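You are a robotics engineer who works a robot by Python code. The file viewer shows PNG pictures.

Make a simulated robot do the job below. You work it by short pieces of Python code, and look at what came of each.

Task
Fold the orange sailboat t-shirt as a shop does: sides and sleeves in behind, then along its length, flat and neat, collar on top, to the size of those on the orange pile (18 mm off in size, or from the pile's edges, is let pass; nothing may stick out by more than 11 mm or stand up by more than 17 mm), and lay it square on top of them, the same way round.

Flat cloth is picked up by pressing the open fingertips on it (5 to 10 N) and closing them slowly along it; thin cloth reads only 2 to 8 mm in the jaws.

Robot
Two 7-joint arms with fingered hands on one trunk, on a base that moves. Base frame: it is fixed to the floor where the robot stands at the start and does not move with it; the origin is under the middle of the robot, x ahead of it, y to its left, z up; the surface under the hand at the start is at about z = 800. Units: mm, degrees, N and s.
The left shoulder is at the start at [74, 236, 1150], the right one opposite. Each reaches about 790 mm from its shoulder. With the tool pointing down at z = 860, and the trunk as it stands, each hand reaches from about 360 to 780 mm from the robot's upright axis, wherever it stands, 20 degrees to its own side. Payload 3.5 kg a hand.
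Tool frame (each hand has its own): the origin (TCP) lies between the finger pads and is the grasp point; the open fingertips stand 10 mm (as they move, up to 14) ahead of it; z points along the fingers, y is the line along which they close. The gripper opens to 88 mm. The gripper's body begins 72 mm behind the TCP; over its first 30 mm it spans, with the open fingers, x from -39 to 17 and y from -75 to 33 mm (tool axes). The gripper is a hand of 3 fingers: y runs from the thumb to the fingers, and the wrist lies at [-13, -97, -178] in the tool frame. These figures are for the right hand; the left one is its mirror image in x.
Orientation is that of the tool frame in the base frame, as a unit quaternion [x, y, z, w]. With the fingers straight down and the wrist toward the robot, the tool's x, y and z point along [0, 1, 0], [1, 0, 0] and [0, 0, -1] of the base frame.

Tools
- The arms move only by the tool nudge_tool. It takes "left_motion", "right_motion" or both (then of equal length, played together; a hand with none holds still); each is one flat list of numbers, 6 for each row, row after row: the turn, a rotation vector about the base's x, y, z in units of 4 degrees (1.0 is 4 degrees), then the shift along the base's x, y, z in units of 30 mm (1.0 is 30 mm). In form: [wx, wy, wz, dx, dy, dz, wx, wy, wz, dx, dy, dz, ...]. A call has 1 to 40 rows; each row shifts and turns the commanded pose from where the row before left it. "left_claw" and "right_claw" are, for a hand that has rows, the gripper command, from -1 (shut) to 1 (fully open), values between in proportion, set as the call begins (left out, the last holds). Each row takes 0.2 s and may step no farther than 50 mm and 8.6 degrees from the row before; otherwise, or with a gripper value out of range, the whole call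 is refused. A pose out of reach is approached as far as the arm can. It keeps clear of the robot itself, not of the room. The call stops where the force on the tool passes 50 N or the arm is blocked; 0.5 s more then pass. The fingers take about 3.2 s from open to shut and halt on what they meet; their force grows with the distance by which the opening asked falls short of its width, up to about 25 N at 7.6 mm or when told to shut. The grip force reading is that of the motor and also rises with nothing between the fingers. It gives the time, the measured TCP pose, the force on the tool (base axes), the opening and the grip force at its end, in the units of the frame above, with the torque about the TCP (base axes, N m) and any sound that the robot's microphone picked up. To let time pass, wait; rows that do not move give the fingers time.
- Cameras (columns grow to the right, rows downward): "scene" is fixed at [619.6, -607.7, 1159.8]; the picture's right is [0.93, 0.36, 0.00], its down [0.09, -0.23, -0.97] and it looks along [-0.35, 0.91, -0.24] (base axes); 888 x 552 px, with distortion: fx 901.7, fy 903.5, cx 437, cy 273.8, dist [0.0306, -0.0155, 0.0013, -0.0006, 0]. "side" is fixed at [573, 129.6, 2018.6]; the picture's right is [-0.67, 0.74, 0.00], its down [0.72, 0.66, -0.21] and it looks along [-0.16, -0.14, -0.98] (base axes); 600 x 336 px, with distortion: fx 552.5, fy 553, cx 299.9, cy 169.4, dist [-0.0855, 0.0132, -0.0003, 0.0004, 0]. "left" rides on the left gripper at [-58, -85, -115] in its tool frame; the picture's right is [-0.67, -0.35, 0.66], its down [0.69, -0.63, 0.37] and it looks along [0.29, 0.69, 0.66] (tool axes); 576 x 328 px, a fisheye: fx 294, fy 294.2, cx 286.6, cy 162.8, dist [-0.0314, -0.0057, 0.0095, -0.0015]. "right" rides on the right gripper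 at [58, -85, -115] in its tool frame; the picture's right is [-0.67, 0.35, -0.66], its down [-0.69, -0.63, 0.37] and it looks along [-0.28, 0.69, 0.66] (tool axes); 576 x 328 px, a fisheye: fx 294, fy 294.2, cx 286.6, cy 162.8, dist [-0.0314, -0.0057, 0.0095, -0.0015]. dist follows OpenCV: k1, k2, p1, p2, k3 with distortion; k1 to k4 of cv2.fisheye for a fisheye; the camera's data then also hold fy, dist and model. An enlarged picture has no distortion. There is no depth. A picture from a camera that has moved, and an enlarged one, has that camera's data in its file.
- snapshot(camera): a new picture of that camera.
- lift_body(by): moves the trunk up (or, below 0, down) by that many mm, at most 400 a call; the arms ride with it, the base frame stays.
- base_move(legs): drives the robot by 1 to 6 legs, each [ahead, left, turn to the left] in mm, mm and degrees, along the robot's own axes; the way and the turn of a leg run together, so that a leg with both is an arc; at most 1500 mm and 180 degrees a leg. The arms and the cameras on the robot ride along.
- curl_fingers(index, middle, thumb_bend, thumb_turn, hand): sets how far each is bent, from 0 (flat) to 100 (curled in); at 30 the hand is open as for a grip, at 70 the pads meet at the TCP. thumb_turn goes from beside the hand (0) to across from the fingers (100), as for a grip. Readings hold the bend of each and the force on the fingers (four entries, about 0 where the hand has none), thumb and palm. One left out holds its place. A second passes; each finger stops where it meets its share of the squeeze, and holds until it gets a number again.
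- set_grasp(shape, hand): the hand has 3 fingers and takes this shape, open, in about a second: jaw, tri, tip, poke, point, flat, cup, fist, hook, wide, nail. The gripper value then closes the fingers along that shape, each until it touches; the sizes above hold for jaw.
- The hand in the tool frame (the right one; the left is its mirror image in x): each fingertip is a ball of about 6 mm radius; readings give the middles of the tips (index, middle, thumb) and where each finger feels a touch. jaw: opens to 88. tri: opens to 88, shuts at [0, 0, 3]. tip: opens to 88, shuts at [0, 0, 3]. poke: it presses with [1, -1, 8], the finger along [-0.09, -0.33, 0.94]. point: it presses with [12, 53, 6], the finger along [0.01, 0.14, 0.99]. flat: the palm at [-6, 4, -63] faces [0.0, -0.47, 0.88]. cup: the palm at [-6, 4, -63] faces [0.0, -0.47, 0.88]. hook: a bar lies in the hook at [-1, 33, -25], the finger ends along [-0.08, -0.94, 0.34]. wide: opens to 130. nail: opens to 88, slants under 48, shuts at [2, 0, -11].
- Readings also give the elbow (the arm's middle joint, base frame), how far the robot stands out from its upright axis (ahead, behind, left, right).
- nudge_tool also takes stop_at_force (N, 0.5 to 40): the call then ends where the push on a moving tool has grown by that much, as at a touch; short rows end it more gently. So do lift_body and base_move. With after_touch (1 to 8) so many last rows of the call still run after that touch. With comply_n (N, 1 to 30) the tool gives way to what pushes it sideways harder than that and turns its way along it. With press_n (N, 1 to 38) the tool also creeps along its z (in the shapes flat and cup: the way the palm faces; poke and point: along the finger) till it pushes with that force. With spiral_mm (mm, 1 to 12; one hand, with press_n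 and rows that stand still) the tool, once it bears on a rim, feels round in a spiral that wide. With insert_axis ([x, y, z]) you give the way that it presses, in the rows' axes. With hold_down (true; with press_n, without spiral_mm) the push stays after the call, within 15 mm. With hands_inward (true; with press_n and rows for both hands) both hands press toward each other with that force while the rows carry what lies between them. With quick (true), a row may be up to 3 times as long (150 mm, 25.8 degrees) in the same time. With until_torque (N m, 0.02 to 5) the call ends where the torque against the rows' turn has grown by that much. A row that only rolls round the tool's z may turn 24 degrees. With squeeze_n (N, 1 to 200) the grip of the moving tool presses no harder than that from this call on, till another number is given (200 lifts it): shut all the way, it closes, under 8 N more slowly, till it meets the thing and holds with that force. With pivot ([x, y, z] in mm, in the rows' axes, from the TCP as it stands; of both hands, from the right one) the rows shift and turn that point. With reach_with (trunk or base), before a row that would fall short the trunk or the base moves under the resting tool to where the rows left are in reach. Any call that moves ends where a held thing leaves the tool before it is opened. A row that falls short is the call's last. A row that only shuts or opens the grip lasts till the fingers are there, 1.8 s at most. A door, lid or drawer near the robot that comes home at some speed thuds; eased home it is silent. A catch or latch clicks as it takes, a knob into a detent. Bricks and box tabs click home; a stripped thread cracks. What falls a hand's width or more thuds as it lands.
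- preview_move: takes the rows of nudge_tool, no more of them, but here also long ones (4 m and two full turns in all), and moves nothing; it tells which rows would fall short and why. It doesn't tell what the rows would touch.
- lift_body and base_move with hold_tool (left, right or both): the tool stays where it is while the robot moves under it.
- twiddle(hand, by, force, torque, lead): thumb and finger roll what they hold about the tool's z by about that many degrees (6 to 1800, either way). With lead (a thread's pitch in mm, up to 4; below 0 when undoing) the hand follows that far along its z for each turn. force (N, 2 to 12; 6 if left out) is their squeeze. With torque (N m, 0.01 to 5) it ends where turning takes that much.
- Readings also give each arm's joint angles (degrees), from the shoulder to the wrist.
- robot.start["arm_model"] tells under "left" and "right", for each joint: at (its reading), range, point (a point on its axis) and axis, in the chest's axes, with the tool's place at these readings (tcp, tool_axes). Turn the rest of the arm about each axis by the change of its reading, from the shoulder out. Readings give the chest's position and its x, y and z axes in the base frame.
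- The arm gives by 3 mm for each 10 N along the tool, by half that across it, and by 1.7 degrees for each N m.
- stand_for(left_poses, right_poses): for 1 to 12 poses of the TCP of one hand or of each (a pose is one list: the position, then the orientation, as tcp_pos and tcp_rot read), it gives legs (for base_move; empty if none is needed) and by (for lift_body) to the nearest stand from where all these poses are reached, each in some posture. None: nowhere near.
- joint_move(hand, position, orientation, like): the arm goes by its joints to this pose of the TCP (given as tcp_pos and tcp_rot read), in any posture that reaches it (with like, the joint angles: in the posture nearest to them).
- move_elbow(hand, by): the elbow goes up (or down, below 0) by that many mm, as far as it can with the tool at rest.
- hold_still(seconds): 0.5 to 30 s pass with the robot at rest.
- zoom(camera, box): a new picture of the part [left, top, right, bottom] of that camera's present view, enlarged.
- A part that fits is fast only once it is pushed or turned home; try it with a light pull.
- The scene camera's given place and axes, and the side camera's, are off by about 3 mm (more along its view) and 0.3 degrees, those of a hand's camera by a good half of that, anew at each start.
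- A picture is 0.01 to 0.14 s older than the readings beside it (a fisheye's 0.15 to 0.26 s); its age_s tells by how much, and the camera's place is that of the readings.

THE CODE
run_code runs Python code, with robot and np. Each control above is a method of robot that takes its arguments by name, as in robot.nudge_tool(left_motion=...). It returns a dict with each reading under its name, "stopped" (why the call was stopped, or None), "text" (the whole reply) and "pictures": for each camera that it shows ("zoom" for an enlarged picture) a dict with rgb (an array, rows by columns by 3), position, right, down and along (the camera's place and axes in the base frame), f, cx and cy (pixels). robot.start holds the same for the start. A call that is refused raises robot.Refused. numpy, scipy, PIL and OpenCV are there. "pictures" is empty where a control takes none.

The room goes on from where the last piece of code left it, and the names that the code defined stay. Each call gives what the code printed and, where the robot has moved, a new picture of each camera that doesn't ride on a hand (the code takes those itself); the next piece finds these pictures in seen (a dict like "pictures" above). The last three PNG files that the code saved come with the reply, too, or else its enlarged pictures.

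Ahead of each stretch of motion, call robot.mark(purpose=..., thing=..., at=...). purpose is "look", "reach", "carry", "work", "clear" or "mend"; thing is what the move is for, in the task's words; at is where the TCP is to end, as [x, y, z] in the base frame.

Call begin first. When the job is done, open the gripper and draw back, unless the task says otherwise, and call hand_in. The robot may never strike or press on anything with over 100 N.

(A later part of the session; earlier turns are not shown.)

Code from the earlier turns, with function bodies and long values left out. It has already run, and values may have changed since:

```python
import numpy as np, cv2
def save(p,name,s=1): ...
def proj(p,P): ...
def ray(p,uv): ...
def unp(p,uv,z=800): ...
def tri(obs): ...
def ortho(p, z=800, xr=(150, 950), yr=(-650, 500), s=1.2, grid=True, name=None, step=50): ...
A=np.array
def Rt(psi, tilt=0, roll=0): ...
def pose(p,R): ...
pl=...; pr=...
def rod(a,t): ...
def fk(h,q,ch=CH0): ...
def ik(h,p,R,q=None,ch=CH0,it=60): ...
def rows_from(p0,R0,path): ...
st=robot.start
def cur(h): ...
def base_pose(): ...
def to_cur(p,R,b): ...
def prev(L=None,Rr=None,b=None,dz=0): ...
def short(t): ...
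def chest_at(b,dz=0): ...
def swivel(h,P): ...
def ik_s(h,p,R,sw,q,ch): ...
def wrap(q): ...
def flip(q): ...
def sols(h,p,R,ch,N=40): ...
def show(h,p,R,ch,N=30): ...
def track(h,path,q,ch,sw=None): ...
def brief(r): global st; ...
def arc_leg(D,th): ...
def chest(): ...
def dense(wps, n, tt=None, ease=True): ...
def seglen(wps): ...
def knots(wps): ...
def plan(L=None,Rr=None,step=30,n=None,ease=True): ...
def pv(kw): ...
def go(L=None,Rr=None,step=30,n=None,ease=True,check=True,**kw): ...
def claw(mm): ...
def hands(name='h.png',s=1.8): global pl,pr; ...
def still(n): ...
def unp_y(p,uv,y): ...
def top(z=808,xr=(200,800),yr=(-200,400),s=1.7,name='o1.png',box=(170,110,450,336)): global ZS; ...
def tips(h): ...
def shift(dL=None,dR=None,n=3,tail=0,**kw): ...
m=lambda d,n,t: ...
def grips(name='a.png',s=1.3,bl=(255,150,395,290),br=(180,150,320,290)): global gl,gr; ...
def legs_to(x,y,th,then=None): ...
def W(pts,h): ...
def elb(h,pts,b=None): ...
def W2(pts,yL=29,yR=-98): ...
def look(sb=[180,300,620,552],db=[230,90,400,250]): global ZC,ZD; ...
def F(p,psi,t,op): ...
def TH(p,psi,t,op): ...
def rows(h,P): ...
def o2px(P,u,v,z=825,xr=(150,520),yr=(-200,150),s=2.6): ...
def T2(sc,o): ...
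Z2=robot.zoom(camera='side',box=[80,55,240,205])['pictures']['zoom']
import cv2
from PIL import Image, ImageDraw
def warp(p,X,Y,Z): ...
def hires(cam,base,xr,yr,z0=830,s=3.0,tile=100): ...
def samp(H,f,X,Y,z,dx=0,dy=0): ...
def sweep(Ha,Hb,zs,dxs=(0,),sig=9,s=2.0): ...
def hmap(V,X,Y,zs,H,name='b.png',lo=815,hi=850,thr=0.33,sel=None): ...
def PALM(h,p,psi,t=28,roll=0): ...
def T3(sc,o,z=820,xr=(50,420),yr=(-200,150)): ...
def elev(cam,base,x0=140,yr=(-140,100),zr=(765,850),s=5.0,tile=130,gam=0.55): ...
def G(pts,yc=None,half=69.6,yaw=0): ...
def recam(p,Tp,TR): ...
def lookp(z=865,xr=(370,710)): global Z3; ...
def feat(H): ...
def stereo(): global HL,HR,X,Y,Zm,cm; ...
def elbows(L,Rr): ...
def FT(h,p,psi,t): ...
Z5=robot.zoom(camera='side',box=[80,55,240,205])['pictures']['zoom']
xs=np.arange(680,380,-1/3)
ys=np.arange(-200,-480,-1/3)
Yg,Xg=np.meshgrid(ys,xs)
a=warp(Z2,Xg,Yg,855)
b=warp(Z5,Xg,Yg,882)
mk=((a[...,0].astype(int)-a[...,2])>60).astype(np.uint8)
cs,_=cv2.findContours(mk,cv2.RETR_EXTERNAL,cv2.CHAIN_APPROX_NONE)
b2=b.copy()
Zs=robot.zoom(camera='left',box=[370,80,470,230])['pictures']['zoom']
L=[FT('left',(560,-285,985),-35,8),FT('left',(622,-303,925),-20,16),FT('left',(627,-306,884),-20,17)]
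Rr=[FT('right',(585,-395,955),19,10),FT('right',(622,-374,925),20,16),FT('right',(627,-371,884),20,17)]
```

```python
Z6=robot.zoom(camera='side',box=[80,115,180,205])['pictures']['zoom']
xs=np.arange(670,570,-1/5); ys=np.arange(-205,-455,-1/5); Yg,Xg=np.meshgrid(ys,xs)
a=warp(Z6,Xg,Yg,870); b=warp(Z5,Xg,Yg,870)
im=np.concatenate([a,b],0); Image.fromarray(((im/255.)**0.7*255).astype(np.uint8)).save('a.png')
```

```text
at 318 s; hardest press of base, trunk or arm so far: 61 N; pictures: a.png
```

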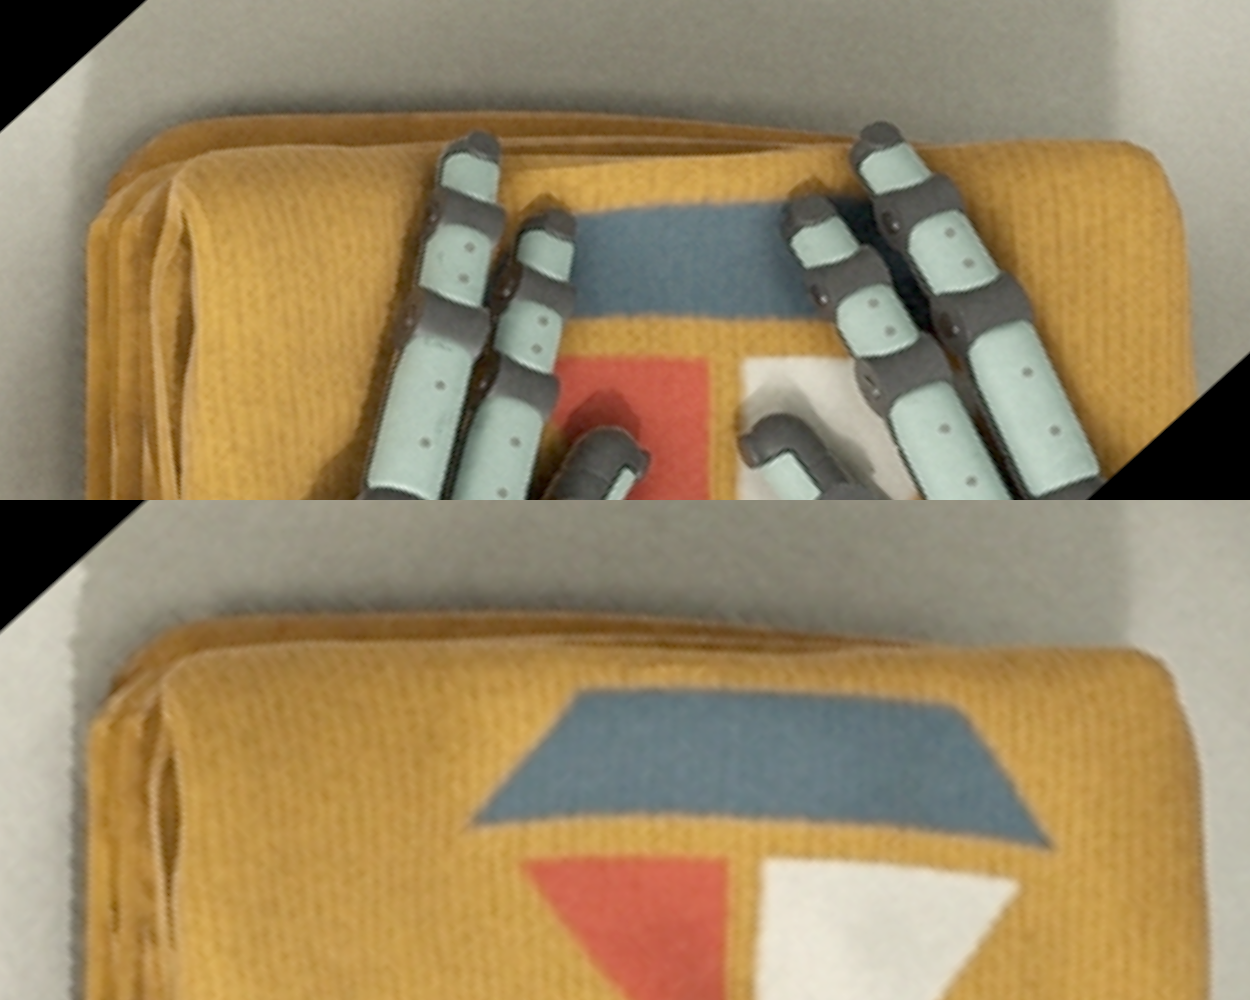

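```python
robot.mark(purpose="clear", thing="folded orange sailboat t-shirt: hands off", at=[455,-315,980])
pL,RL=cur('left'); pR,RR=cur('right')
L=[(pL+A([0,0,30]),RL),(A([505,-232,935]),Rt(-32,10)),(A([441,-180,1012]),Rt(-55,0))]
Rr=[(pR+A([0,0,30]),RR),(A([515,-420,915]),Rt(18,12)),(A([470,-441,955]),Rt(16,6))]
if elbows(L,Rr):
    r=go(L,Rr,n=13); lookp(z=880); Image.open('b.png').save('c.png'); stereo()
```

```text
elbow [ 193. -615. 1076.] [ 279. -582. 1048.]
 elbow [ 181. -659. 1121.] [ 264. -613. 1103.]
 elbow [ 164. -689. 1157.] [ 243. -636. 1146.]
t 320.9 stopped None base [-158.0, -280.4, -0.2] chest [-140.3, -286.7, 1144.1]
  left [440.2, -178.4, 1007.4] y [0.58, -0.82, -0.02] z [-0.01, 0.02, -1.0] F [-0.7, 2.3, -2.5] open 0.0 grip 0.1 q [80, 49, -50, 83, 109, -81, 15]
  right [468.2, -441.0, 949.0] y [0.96, 0.28, 0.09] z [0.09, 0.02, -1.0] F [-0.2, 0.8, 0.3] open 0.0 grip 0.1 q [86, 58, -77, 93, 76, -59, 66]
  ! stops so far: 2
430 2.0 0.28 0.17
490 2.0 0.28 0.17
555 1.5 0.3 0.15
[876. 882. 887. 889. 892. 896.]
at 321 s; hardest press of base, trunk or arm so far: 61 N; pictures: scene, side, c.png, a.png, b.png
```

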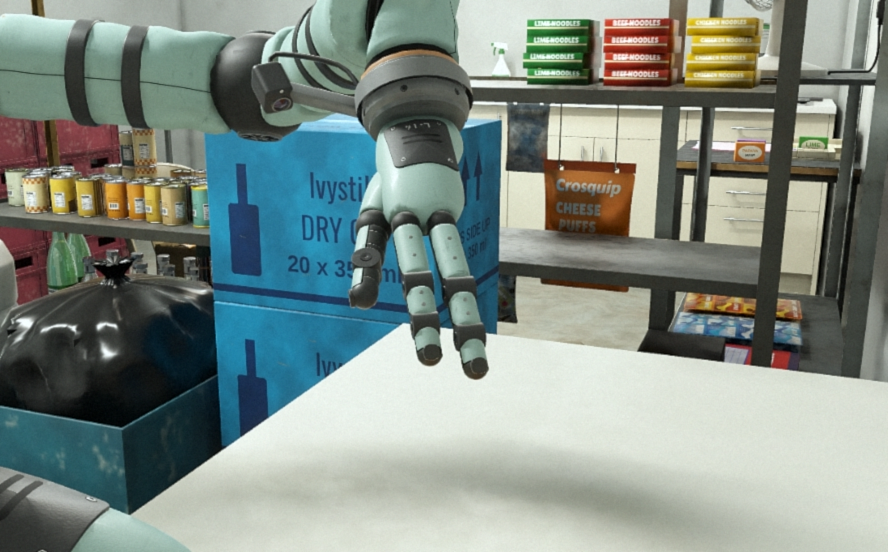

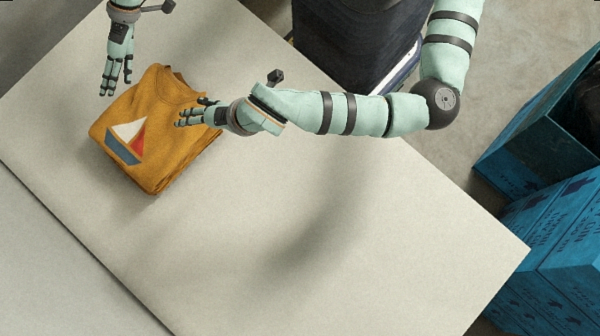

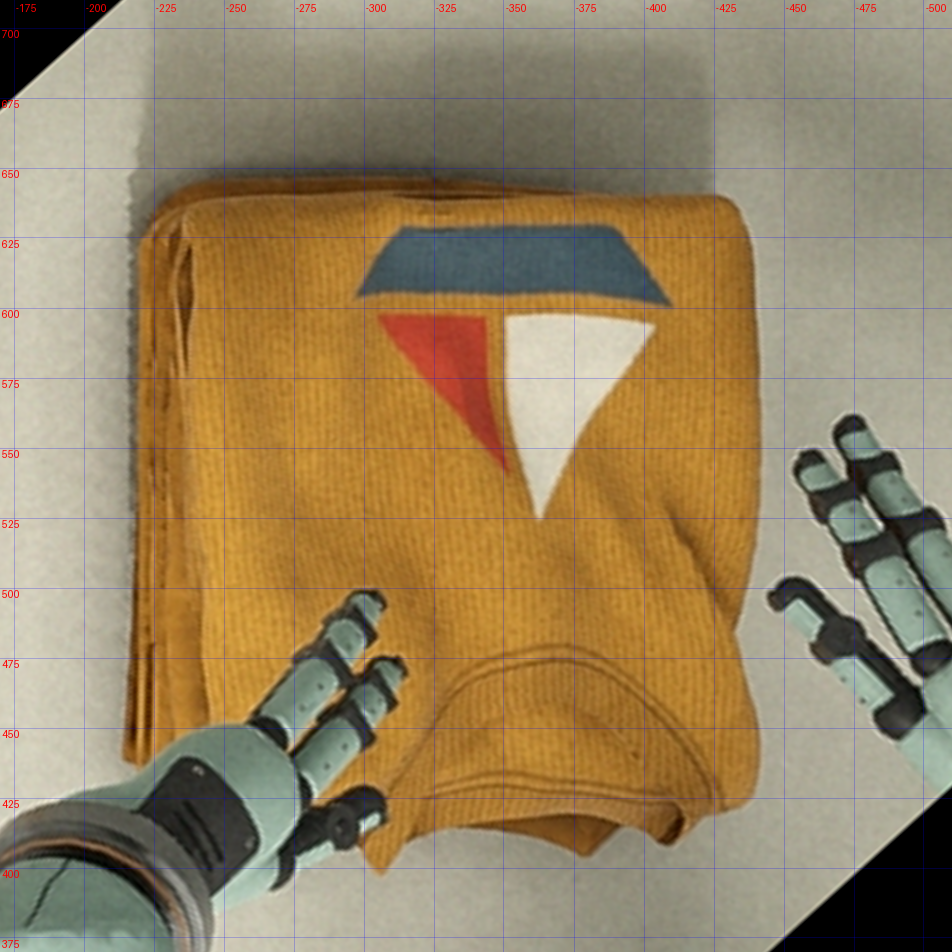

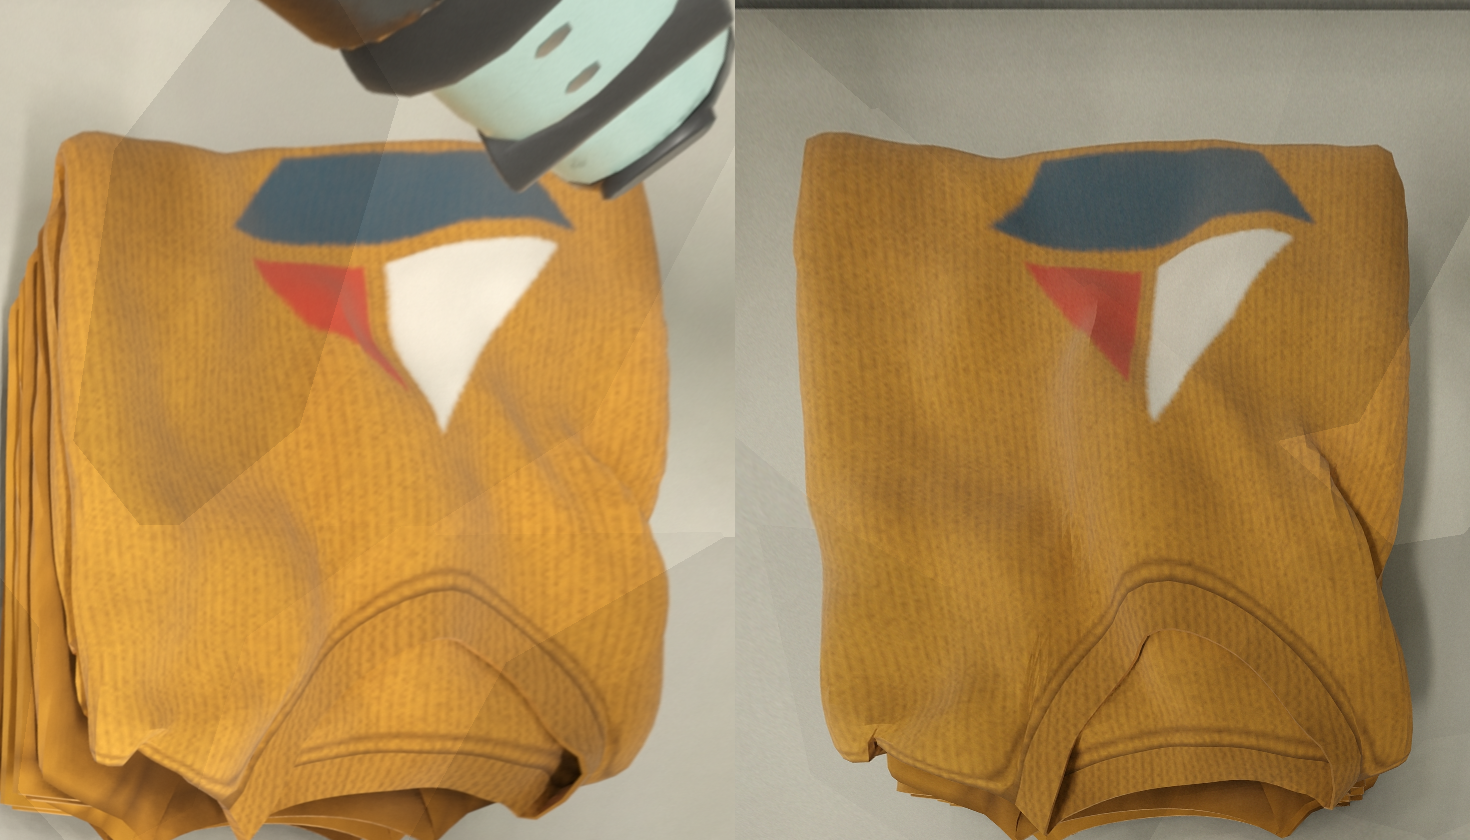

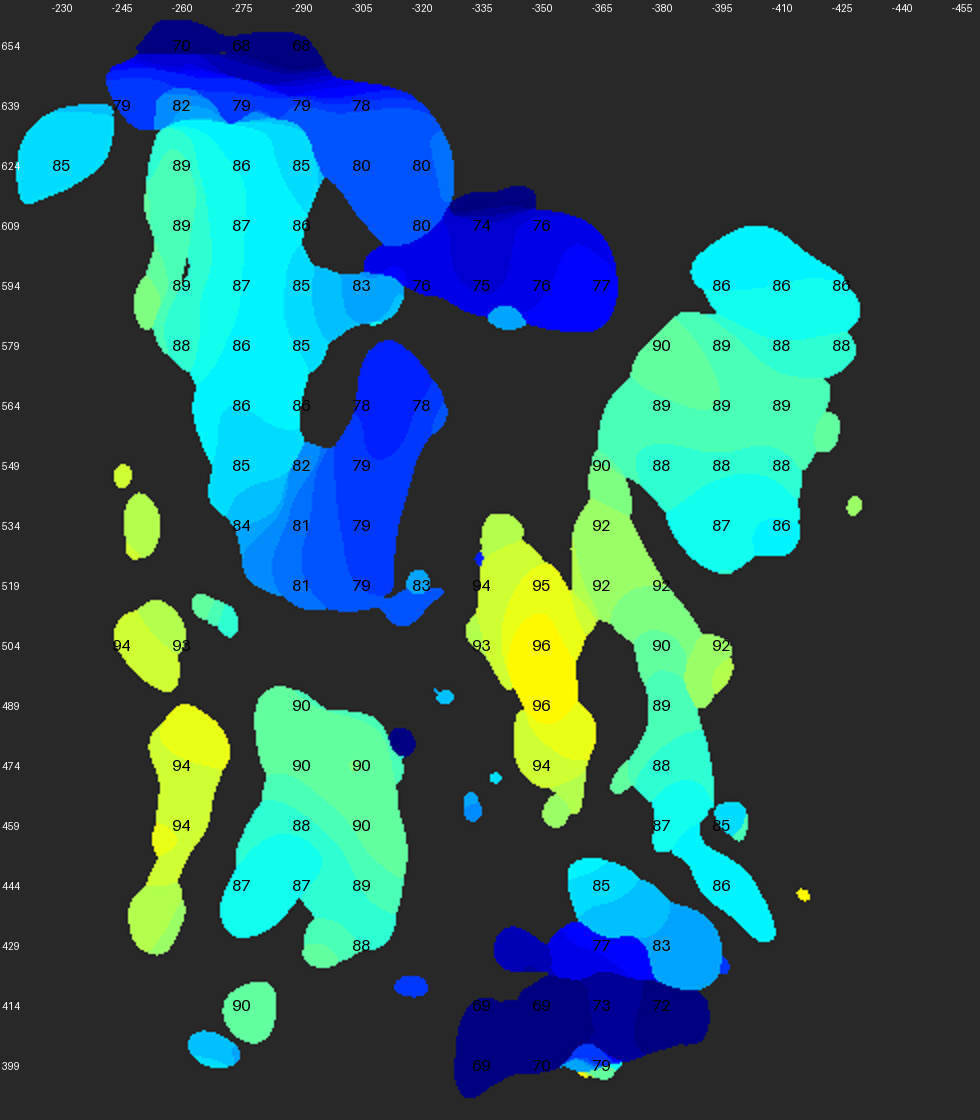

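```python
robot.mark(purpose="look", thing="what the right forearm touched beside the table", at=[390,-140,1000])
r=go([(A([390,-140,1000]),Rt(-88,8))],None,n=8)
if r is not None:
    pl=robot.snapshot(camera='left')['pictures']['left']; save(pl,'a.png',2)
    print(proj(pl,A([[100,-600,825],[165,-695,800],[0,-600,825]])))
```

```text
t 323.0 stopped None base [-158.0, -280.4, -0.2] chest [-140.2, -286.4, 1144.1]
  left [389.9, -140.0, 999.7] y [0.03, -0.99, 0.14] z [0.01, -0.14, -0.99] F [-0.5, 1.2, -0.9] open 0.0 grip 0.0 q [68, 53, -38, 83, 136, -92, -23]
  right [468.4, -440.6, 948.6] y [0.96, 0.28, 0.08] z [0.08, 0.02, -1.0] F [-0.3, 0.7, 0.3] open 0.0 grip 0.0 q [86, 58, -77, 93, 76, -59, 66]
  ! stops so far: 2
[[391.6  -6.7]
 [359.2  12.7]
 [419.4 -31.9]]
at 323 s; hardest press of base, trunk or arm so far: 61 N; pictures: scene, side, a.png
```

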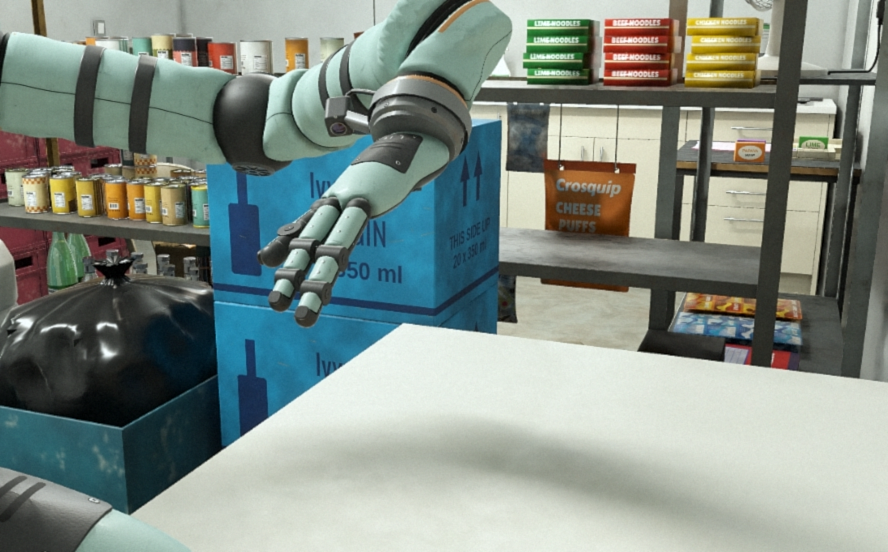

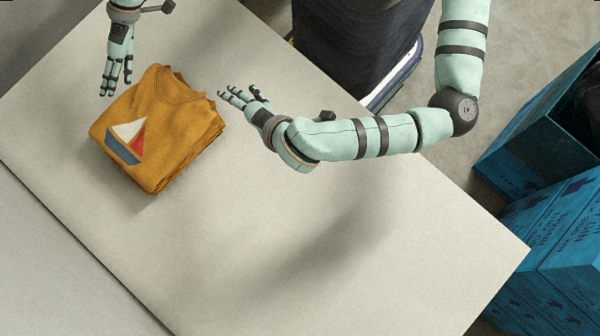

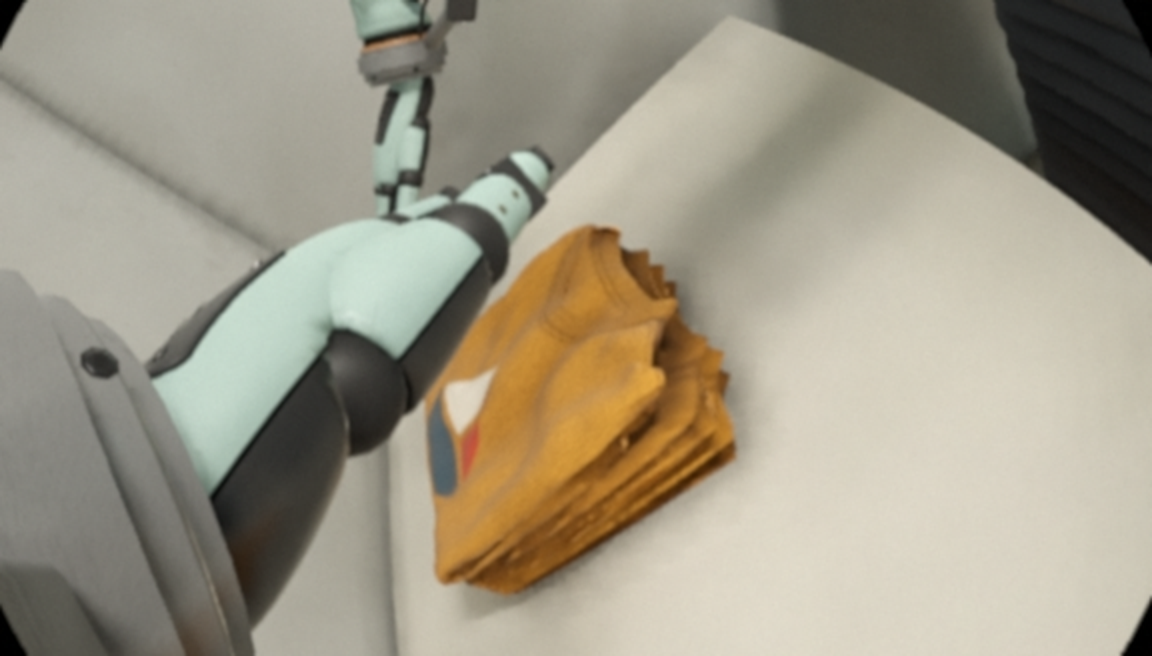

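```python
z=robot.zoom(camera='left',box=[350,0,540,110])['pictures']['zoom']
im=np.asarray(z['rgb']); Image.fromarray(((im/255.)**0.65*255).astype(np.uint8)).resize((int(im.shape[1]*1.8),int(im.shape[0]*1.8))).save('a.png')
Zs=robot.zoom(camera='side',box=[80,55,240,205])['pictures']['zoom']; ortho(Zs,z=880,xr=(370,690),yr=(-490,-190),s=3,name='b.png',step=25);
```

```text
at 323 s; hardest press of base, trunk or arm so far: 61 N; pictures: a.png, b.png
```

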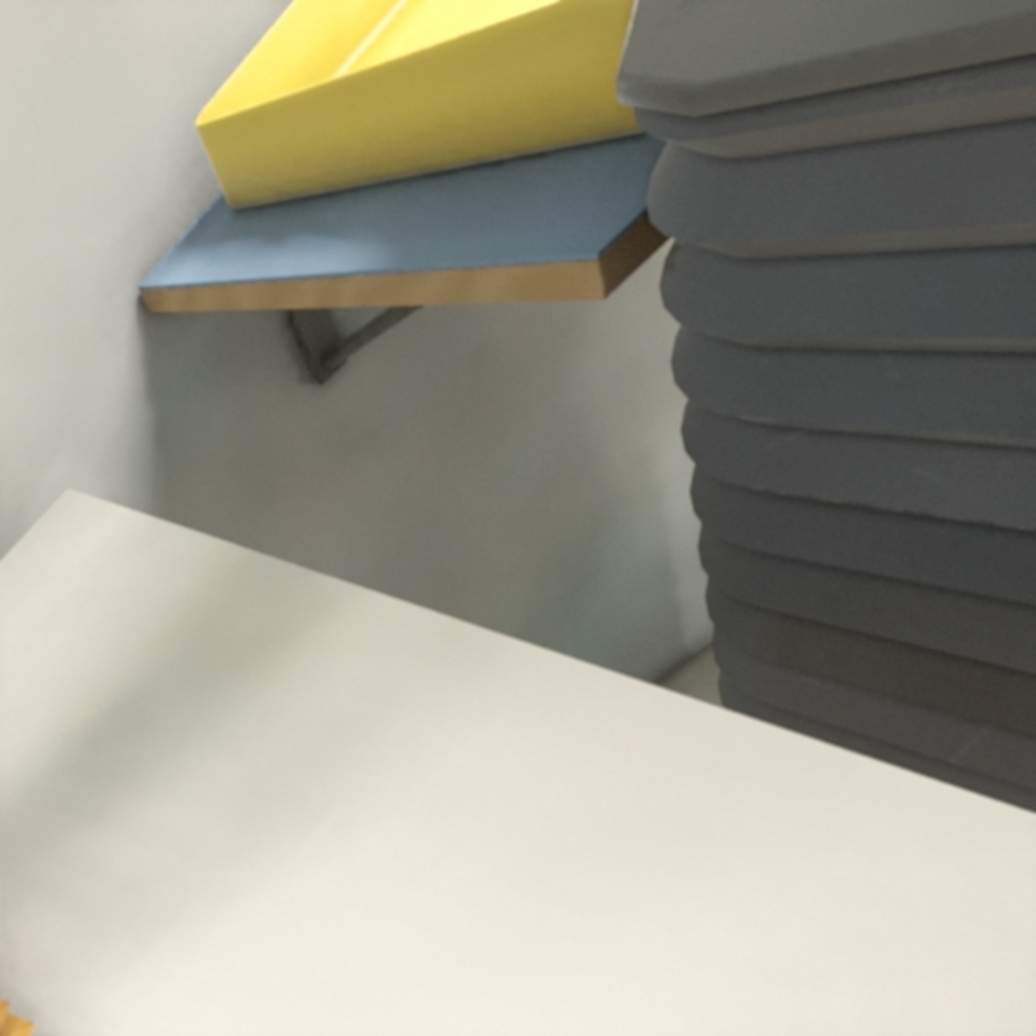

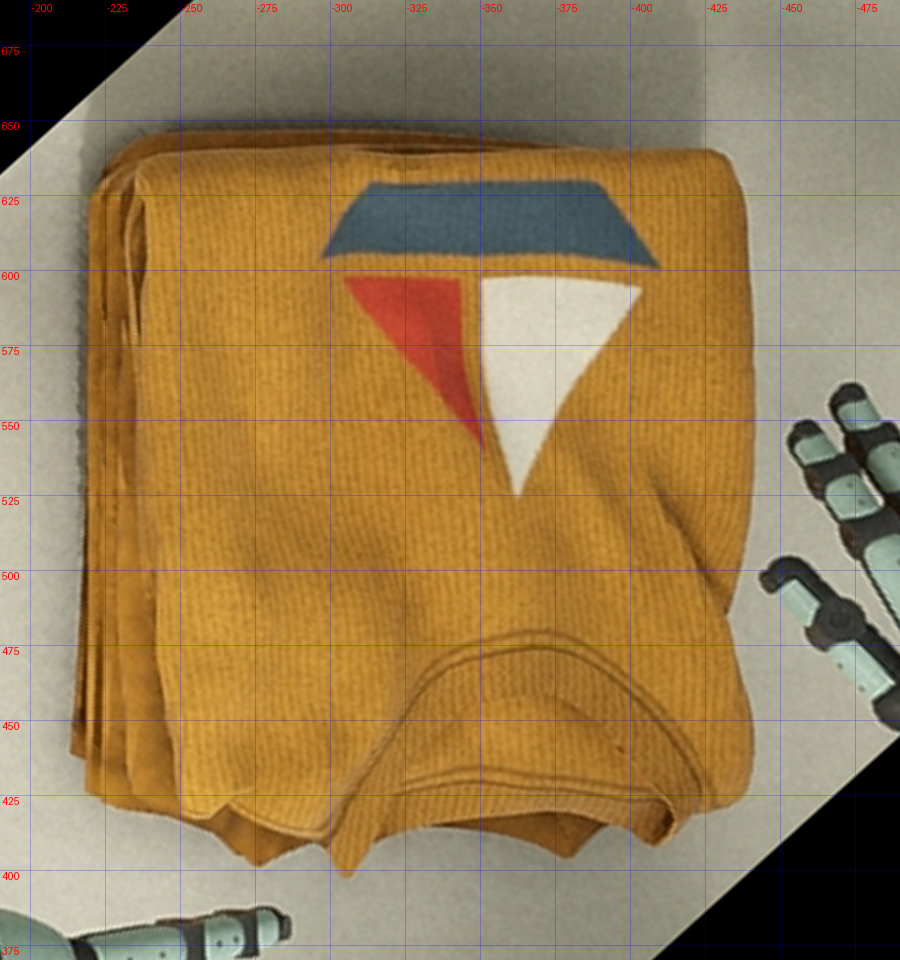

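```python
k=1/1.8
c=np.ravel(unp_y(z,(142*k,290*k),-815)); print('shelf wall corner',c); zt=c[2]
for n,uv in [('shelf front corner',(602,262)),('shelf front edge',(648,210)),('bin bottom wall corner',(232,207)),('bin bottom front',(640,133))]:
    print(n,unp(z,(uv[0]*k,uv[1]*k),zt))
b=np.ravel(unp(z,(232*k,207*k),zt)); t=np.ravel(unp_y(z,(198*k,125*k),b[1])); print('bin rim corner',t)
for uv in [(555,2),(293,2)]: print(unp(z,(uv[0]*k,uv[1]*k),t[2]))
z2=robot.zoom(camera='left',box=[300,0,576,60])['pictures']['zoom']
im=np.asarray(z2['rgb']); Image.fromarray(((im/255.)**0.7*255).astype(np.uint8)).resize((int(im.shape[1]*1.8),int(im.shape[0]*1.8))).save('a.png')
```

```text
shelf wall corner [ -11.4 -815.   811.6]
shelf front corner [[   2.3 -421.9  811.6]]
shelf front edge [[ -21.6 -425.7  811.6]]
bin bottom wall corner [[ -75.9 -785.9  811.6]]
bin bottom front [[ -64.5 -471.4  811.6]]
bin rim corner [ -76.5 -785.9  870.2]
[[ -69.7 -505.9  870.2]]
[[-163.5 -797.1  870.2]]
at 323 s; hardest press of base, trunk or arm so far: 61 N; pictures: a.png
```

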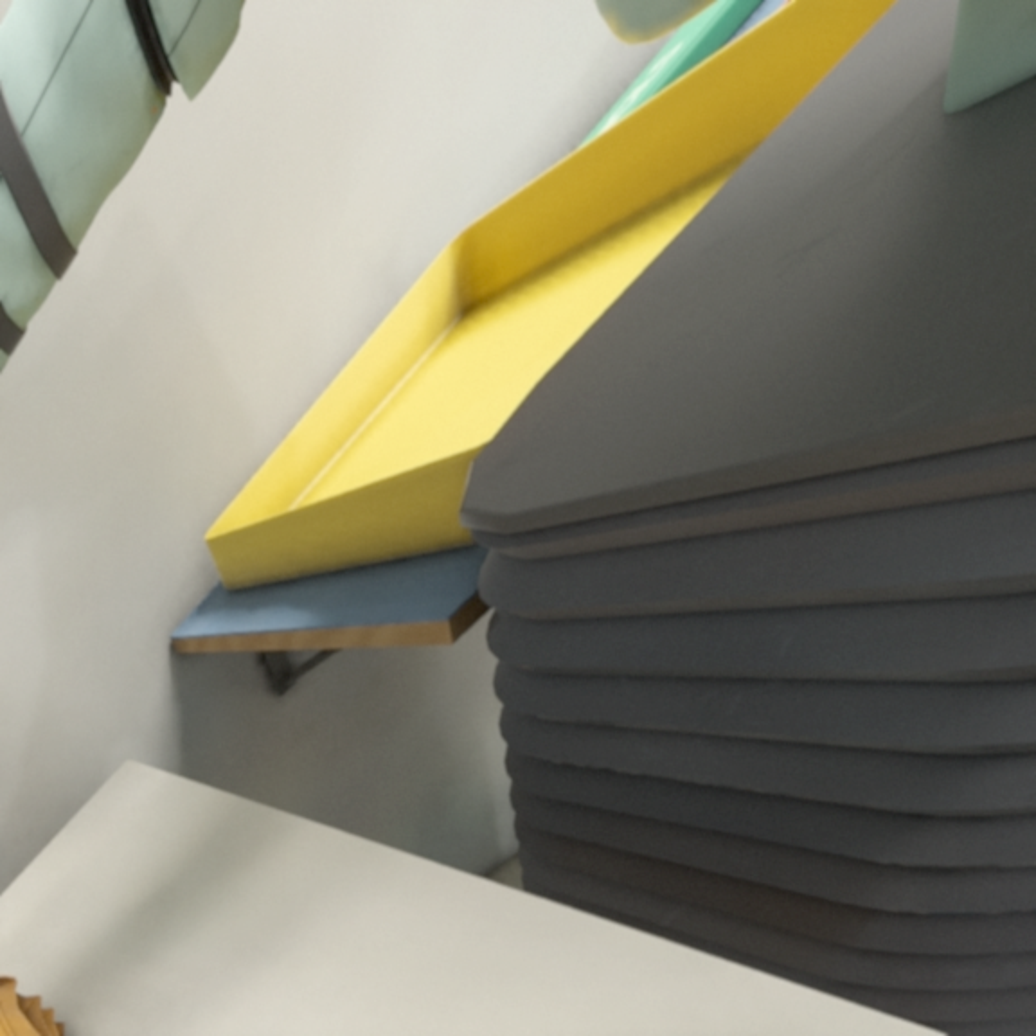

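```python
robot.mark(purpose="clear", thing="hands: draw back from the pile", at=[345,-170,880])
L=[(A([370,-150,955]),Rt(-55,25)),(A([345,-170,876]),Rt(-30,45))]
Rr=[(A([455,-445,980]),Rt(16,8)),(A([425,-450,1000]),Rt(16,10))]
if elbows(L,Rr):
    r=go(L,Rr,n=12)
    robot.set_grasp(shape='jaw',hand='left'); r=robot.set_grasp(shape='jaw',hand='right'); brief(r)
    hands('a.png',1.6); print(pl['position'])
    EL=elev('left',pl,x0=490,yr=(-520,-200),zr=(790,930),s=3.6,tile=110,gam=0.8); Image.fromarray(EL).save('b.png')
```

```text
elbow [ 152. -703. 1174.] [ 229. -647. 1165.]
 elbow [ 133. -724. 1186.] [ 205. -661. 1179.]
t 325.9 stopped None base [-158.0, -280.4, -0.2] chest [-141.2, -286.6, 1144.2]
  left [345.3, -169.9, 875.4] y [0.62, -0.36, 0.7] z [0.61, -0.35, -0.71] F [1.3, 1.3, 1.0] open 0.0 grip 0.0 q [10, 28, -19, 119, 28, -31, 16]
  right [425.0, -449.8, 999.5] y [0.95, 0.27, 0.17] z [0.16, 0.05, -0.99] F [-0.7, 3.1, -1.4] open 0.0 grip 0.2 q [88, 68, -74, 109, 74, -63, 75]
  ! stops so far: 2
t 327.7 stopped None base [-158.0, -280.4, -0.2] chest [-141.5, -286.8, 1144.2]
  left [345.1, -170.1, 875.8] y [0.62, -0.36, 0.7] z [0.6, -0.35, -0.71] F [1.8, 1.6, 1.4] open 86.4 grip 0.0 q [10, 28, -19, 119, 28, -32, 16]
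  right [424.2, -450.1, 1000.2] y [0.95, 0.27, 0.17] z [0.17, 0.05, -0.98] F [-0.8, 3.0, -0.8] open 84.0 grip 0.0 q [87, 68, -74, 109, 73, -63, 76]
  ! stops so far: 2
[ 194.3 -148.9  899.4]
at 328 s; hardest press of base, trunk or arm so far: 61 N; pictures: scene, side, a.png, b.png
```

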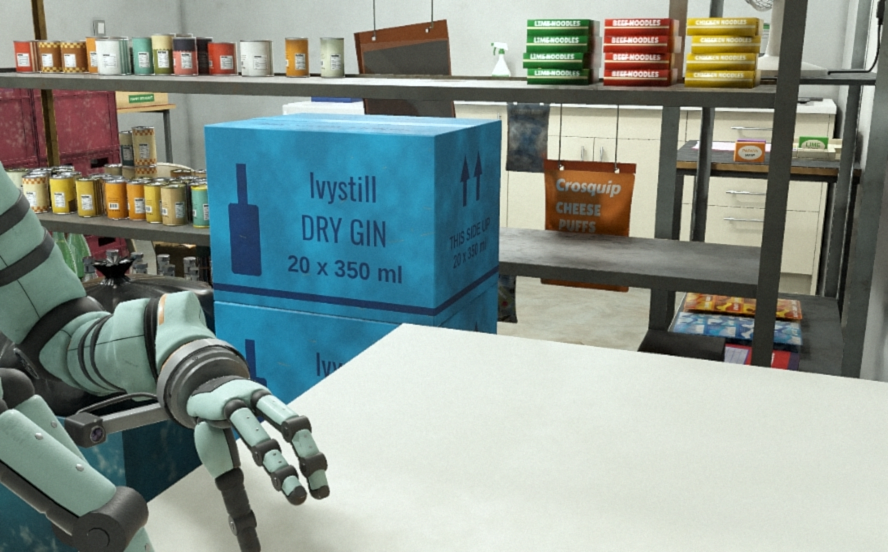

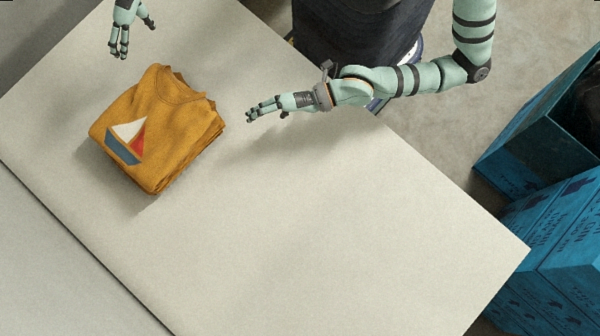

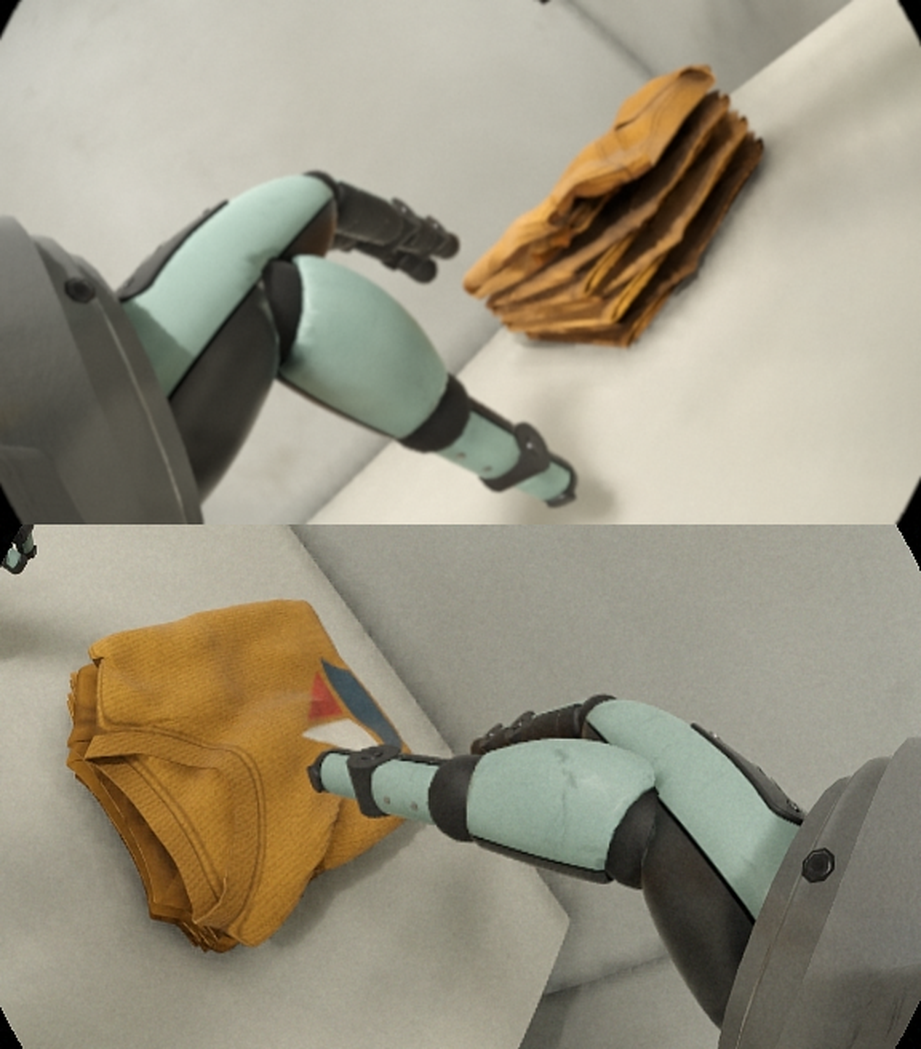

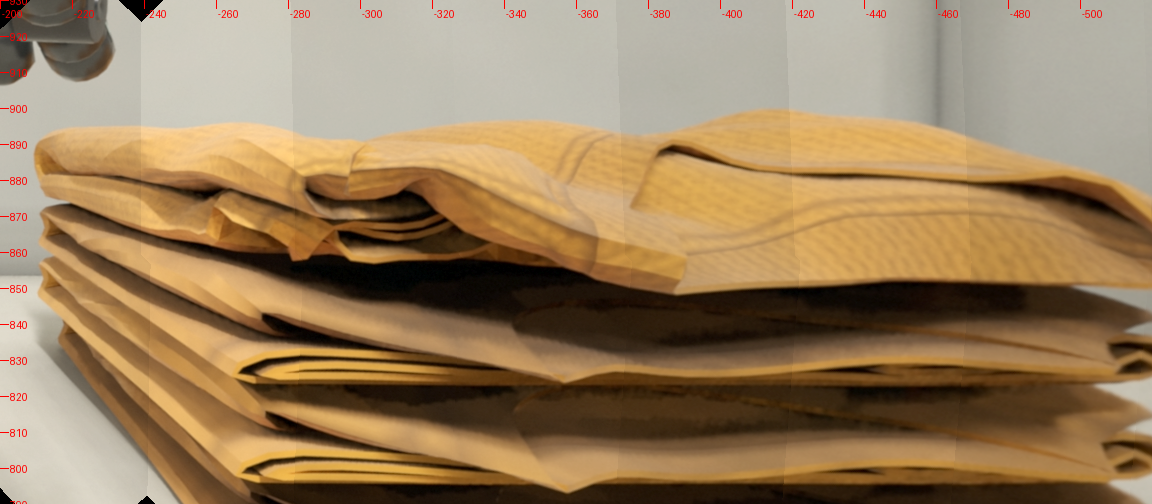

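```python
robot.mark(purpose="work", thing="folded orange sailboat t-shirt: press the pleat at the shoulder down", at=[487,-415,876])
Rr=[(A([470,-425,960]),Rt(22,4)),(A([487,-415,915]),Rt(25,0)),(A([487,-415,886]),Rt(25,0))]
if elbows(None,Rr):
    r=go(None,Rr,n=12,right_claw=claw(24))
    if r is not None and not r['stopped']:
        r=robot.nudge_tool(right_motion=m([0,0,-6],3,22),press_n=12); brief(r); print(tips('right'))
        pl=robot.snapshot(camera='left')['pictures']['left']
        E1=elev('left',pl,x0=490,yr=(-520,-200),zr=(830,930),s=3.6,tile=110,gam=0.8)
        pR,RR=cur('right')
        r=go(None,[(pR+A([0,0,25]),RR),(pR+A([-6,-4,58]),RR)],n=6)
        pl=robot.snapshot(camera='left')['pictures']['left']
        E2=elev('left',pl,x0=490,yr=(-520,-200),zr=(830,930),s=3.6,tile=110,gam=0.8)
        Image.fromarray(np.concatenate([EL[:360],E1,E2],0)).save('b.png')
        Zs=robot.zoom(camera='side',box=[80,55,240,205])['pictures']['zoom']; ortho(Zs,z=880,xr=(370,690),yr=(-490,-190),s=3,name='c.png',step=25)
```

```text
elbow [ 171. -679. 1165.] [ 251. -627. 1155.]
 elbow [ 188. -650. 1141.] [ 271. -605. 1126.]
 elbow [ 189. -647. 1125.] [ 272. -603. 1105.]
t 330.5 stopped None base [-158.0, -280.4, -0.2] chest [-141.2, -286.5, 1144.3]
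  left [345.0, -169.8, 875.8] y [0.62, -0.36, 0.7] z [0.61, -0.35, -0.71] F [1.4, 1.6, 1.1] open 86.4 grip 0.1 q [10, 28, -19, 119, 28, -32, 16]
  right [487.7, -414.8, 886.3] y [0.91, 0.42, -0.0] z [-0.0, -0.0, -1.0] F [-1.4, 0.5, 1.8] open 23.2 grip 0.0 q [83, 47, -78, 76, 84, -52, 44]
  ! stops so far: 2
t 336.0 stopped None base [-158.0, -280.4, -0.2] chest [-142.8, -286.4, 1144.3]
  left [344.1, -170.0, 876.0] y [0.62, -0.36, 0.7] z [0.61, -0.35, -0.71] F [1.7, 2.8, 0.4] open 86.4 grip 0.1 q [10, 28, -20, 119, 28, -32, 16]
  right [487.8, -414.2, 878.4] y [0.91, 0.42, 0.0] z [0.0, 0.0, -1.0] F [-0.6, 0.5, 10.9] open 24.8 grip 0.1 q [82, 46, -78, 75, 83, -51, 44]
  ! stops so far: 2
[[502.1, -401.6, 874.4], [507.8, -413.8, 876.4], [471.3, -422.3, 876.3]]
t 337.7 stopped None base [-158.0, -280.4, -0.2] chest [-141.3, -286.6, 1144.3]
  left [344.5, -170.1, 875.8] y [0.62, -0.36, 0.7] z [0.61, -0.35, -0.71] F [-0.3, 2.2, -0.2] open 86.4 grip 0.1 q [10, 28, -20, 119, 28, -32, 16]
  right [481.6, -418.8, 932.0] y [0.91, 0.42, -0.01] z [-0.0, -0.0, -1.0] F [1.1, 0.2, -0.5] open 24.0 grip 0.1 q [87, 51, -77, 81, 88, -58, 46]
  ! stops so far: 2
at 338 s; hardest press of base, trunk or arm so far: 61 N; pictures: scene, side, b.png, c.png
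```

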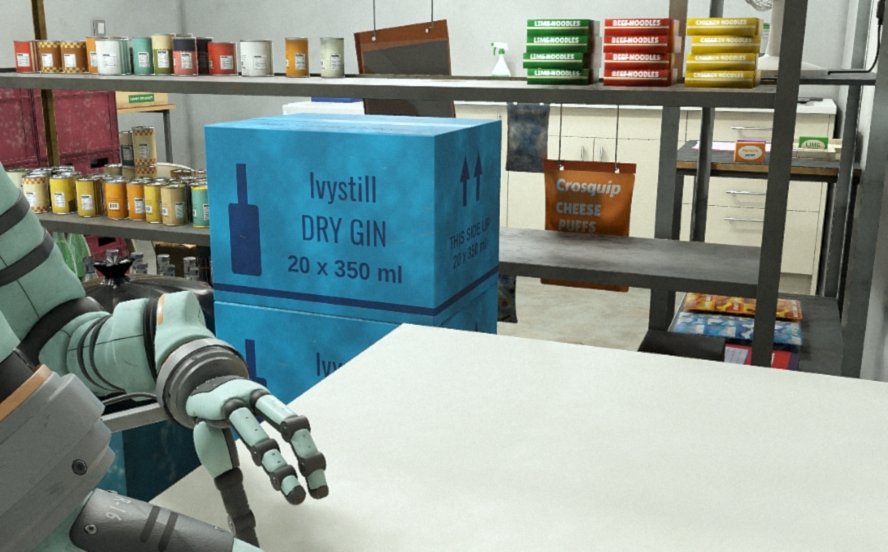

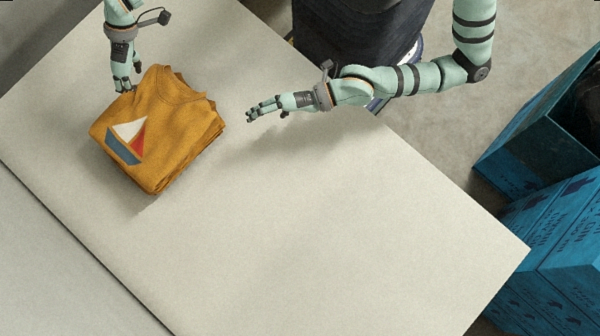

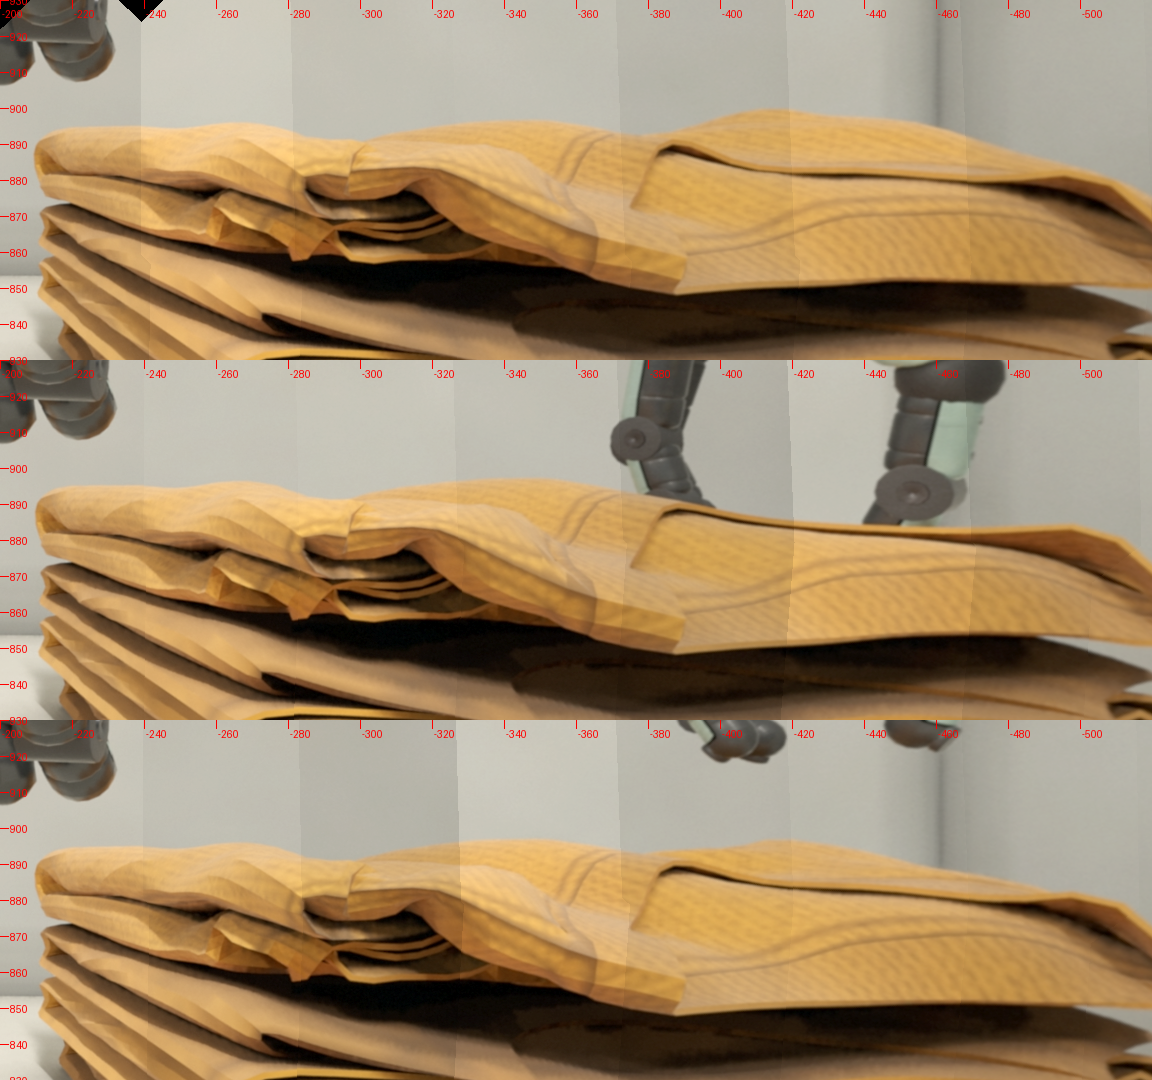

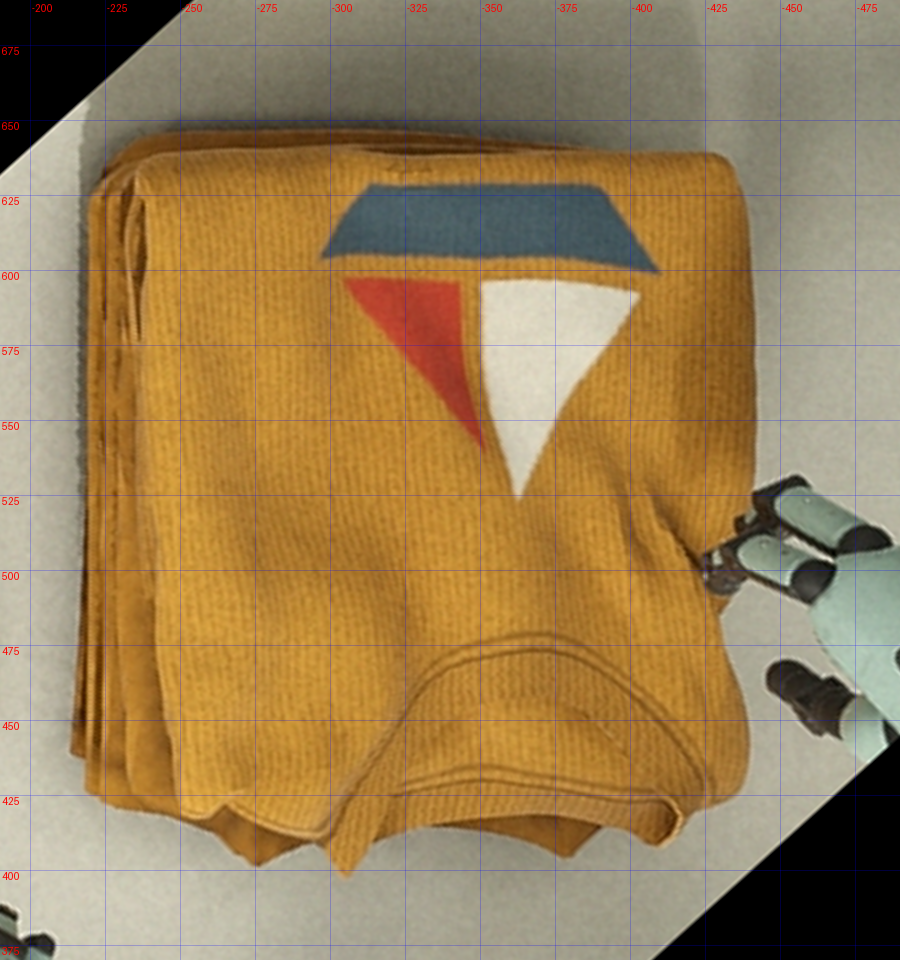

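```python
robot.mark(purpose="clear", thing="right hand: draw back from the pile", at=[425,-450,1020])
Rr=[(A([455,-435,985]),Rt(20,5)),(A([425,-450,1020]),Rt(16,10))]
if elbows(None,Rr):
    r=go(None,Rr,n=12,right_claw=1)
hands('a.png',1.5)
Zs=robot.zoom(camera='side',box=[80,55,240,205])['pictures']['zoom']; ortho(Zs,z=880,xr=(370,690),yr=(-490,-190),s=3,name='c.png',step=25)
print(st['left_opening'],st['right_opening'],tips('left'),tips('right'))
```

```text
elbow [ 159. -695. 1180.] [ 237. -639. 1173.]
 elbow [ 131. -723. 1199.] [ 204. -661. 1195.]
t 340.4 stopped None base [-158.0, -280.4, -0.2] chest [-141.7, -286.9, 1144.3]
  left [344.5, -170.4, 875.7] y [0.62, -0.36, 0.7] z [0.6, -0.35, -0.71] F [0.1, 2.0, -0.2] open 86.4 grip 0.0 q [10, 28, -20, 119, 28, -32, 16]
  right [424.9, -450.5, 1019.5] y [0.95, 0.27, 0.17] z [0.17, 0.05, -0.98] F [-0.9, 1.2, -1.5] open 80.8 grip 0.0 q [89, 68, -73, 109, 76, -64, 75]
  ! stops so far: 2
86.4 80.8 [[373.1, -193.5, 909.1], [382.0, -181.6, 908.8], [313.6, -153.2, 839.8]] [[471.5, -431.7, 1026.0], [474.6, -446.7, 1024.4], [377.6, -463.8, 1010.1]]
at 342 s; hardest press of base, trunk or arm so far: 61 N; pictures: scene, side, a.png, c.png
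```

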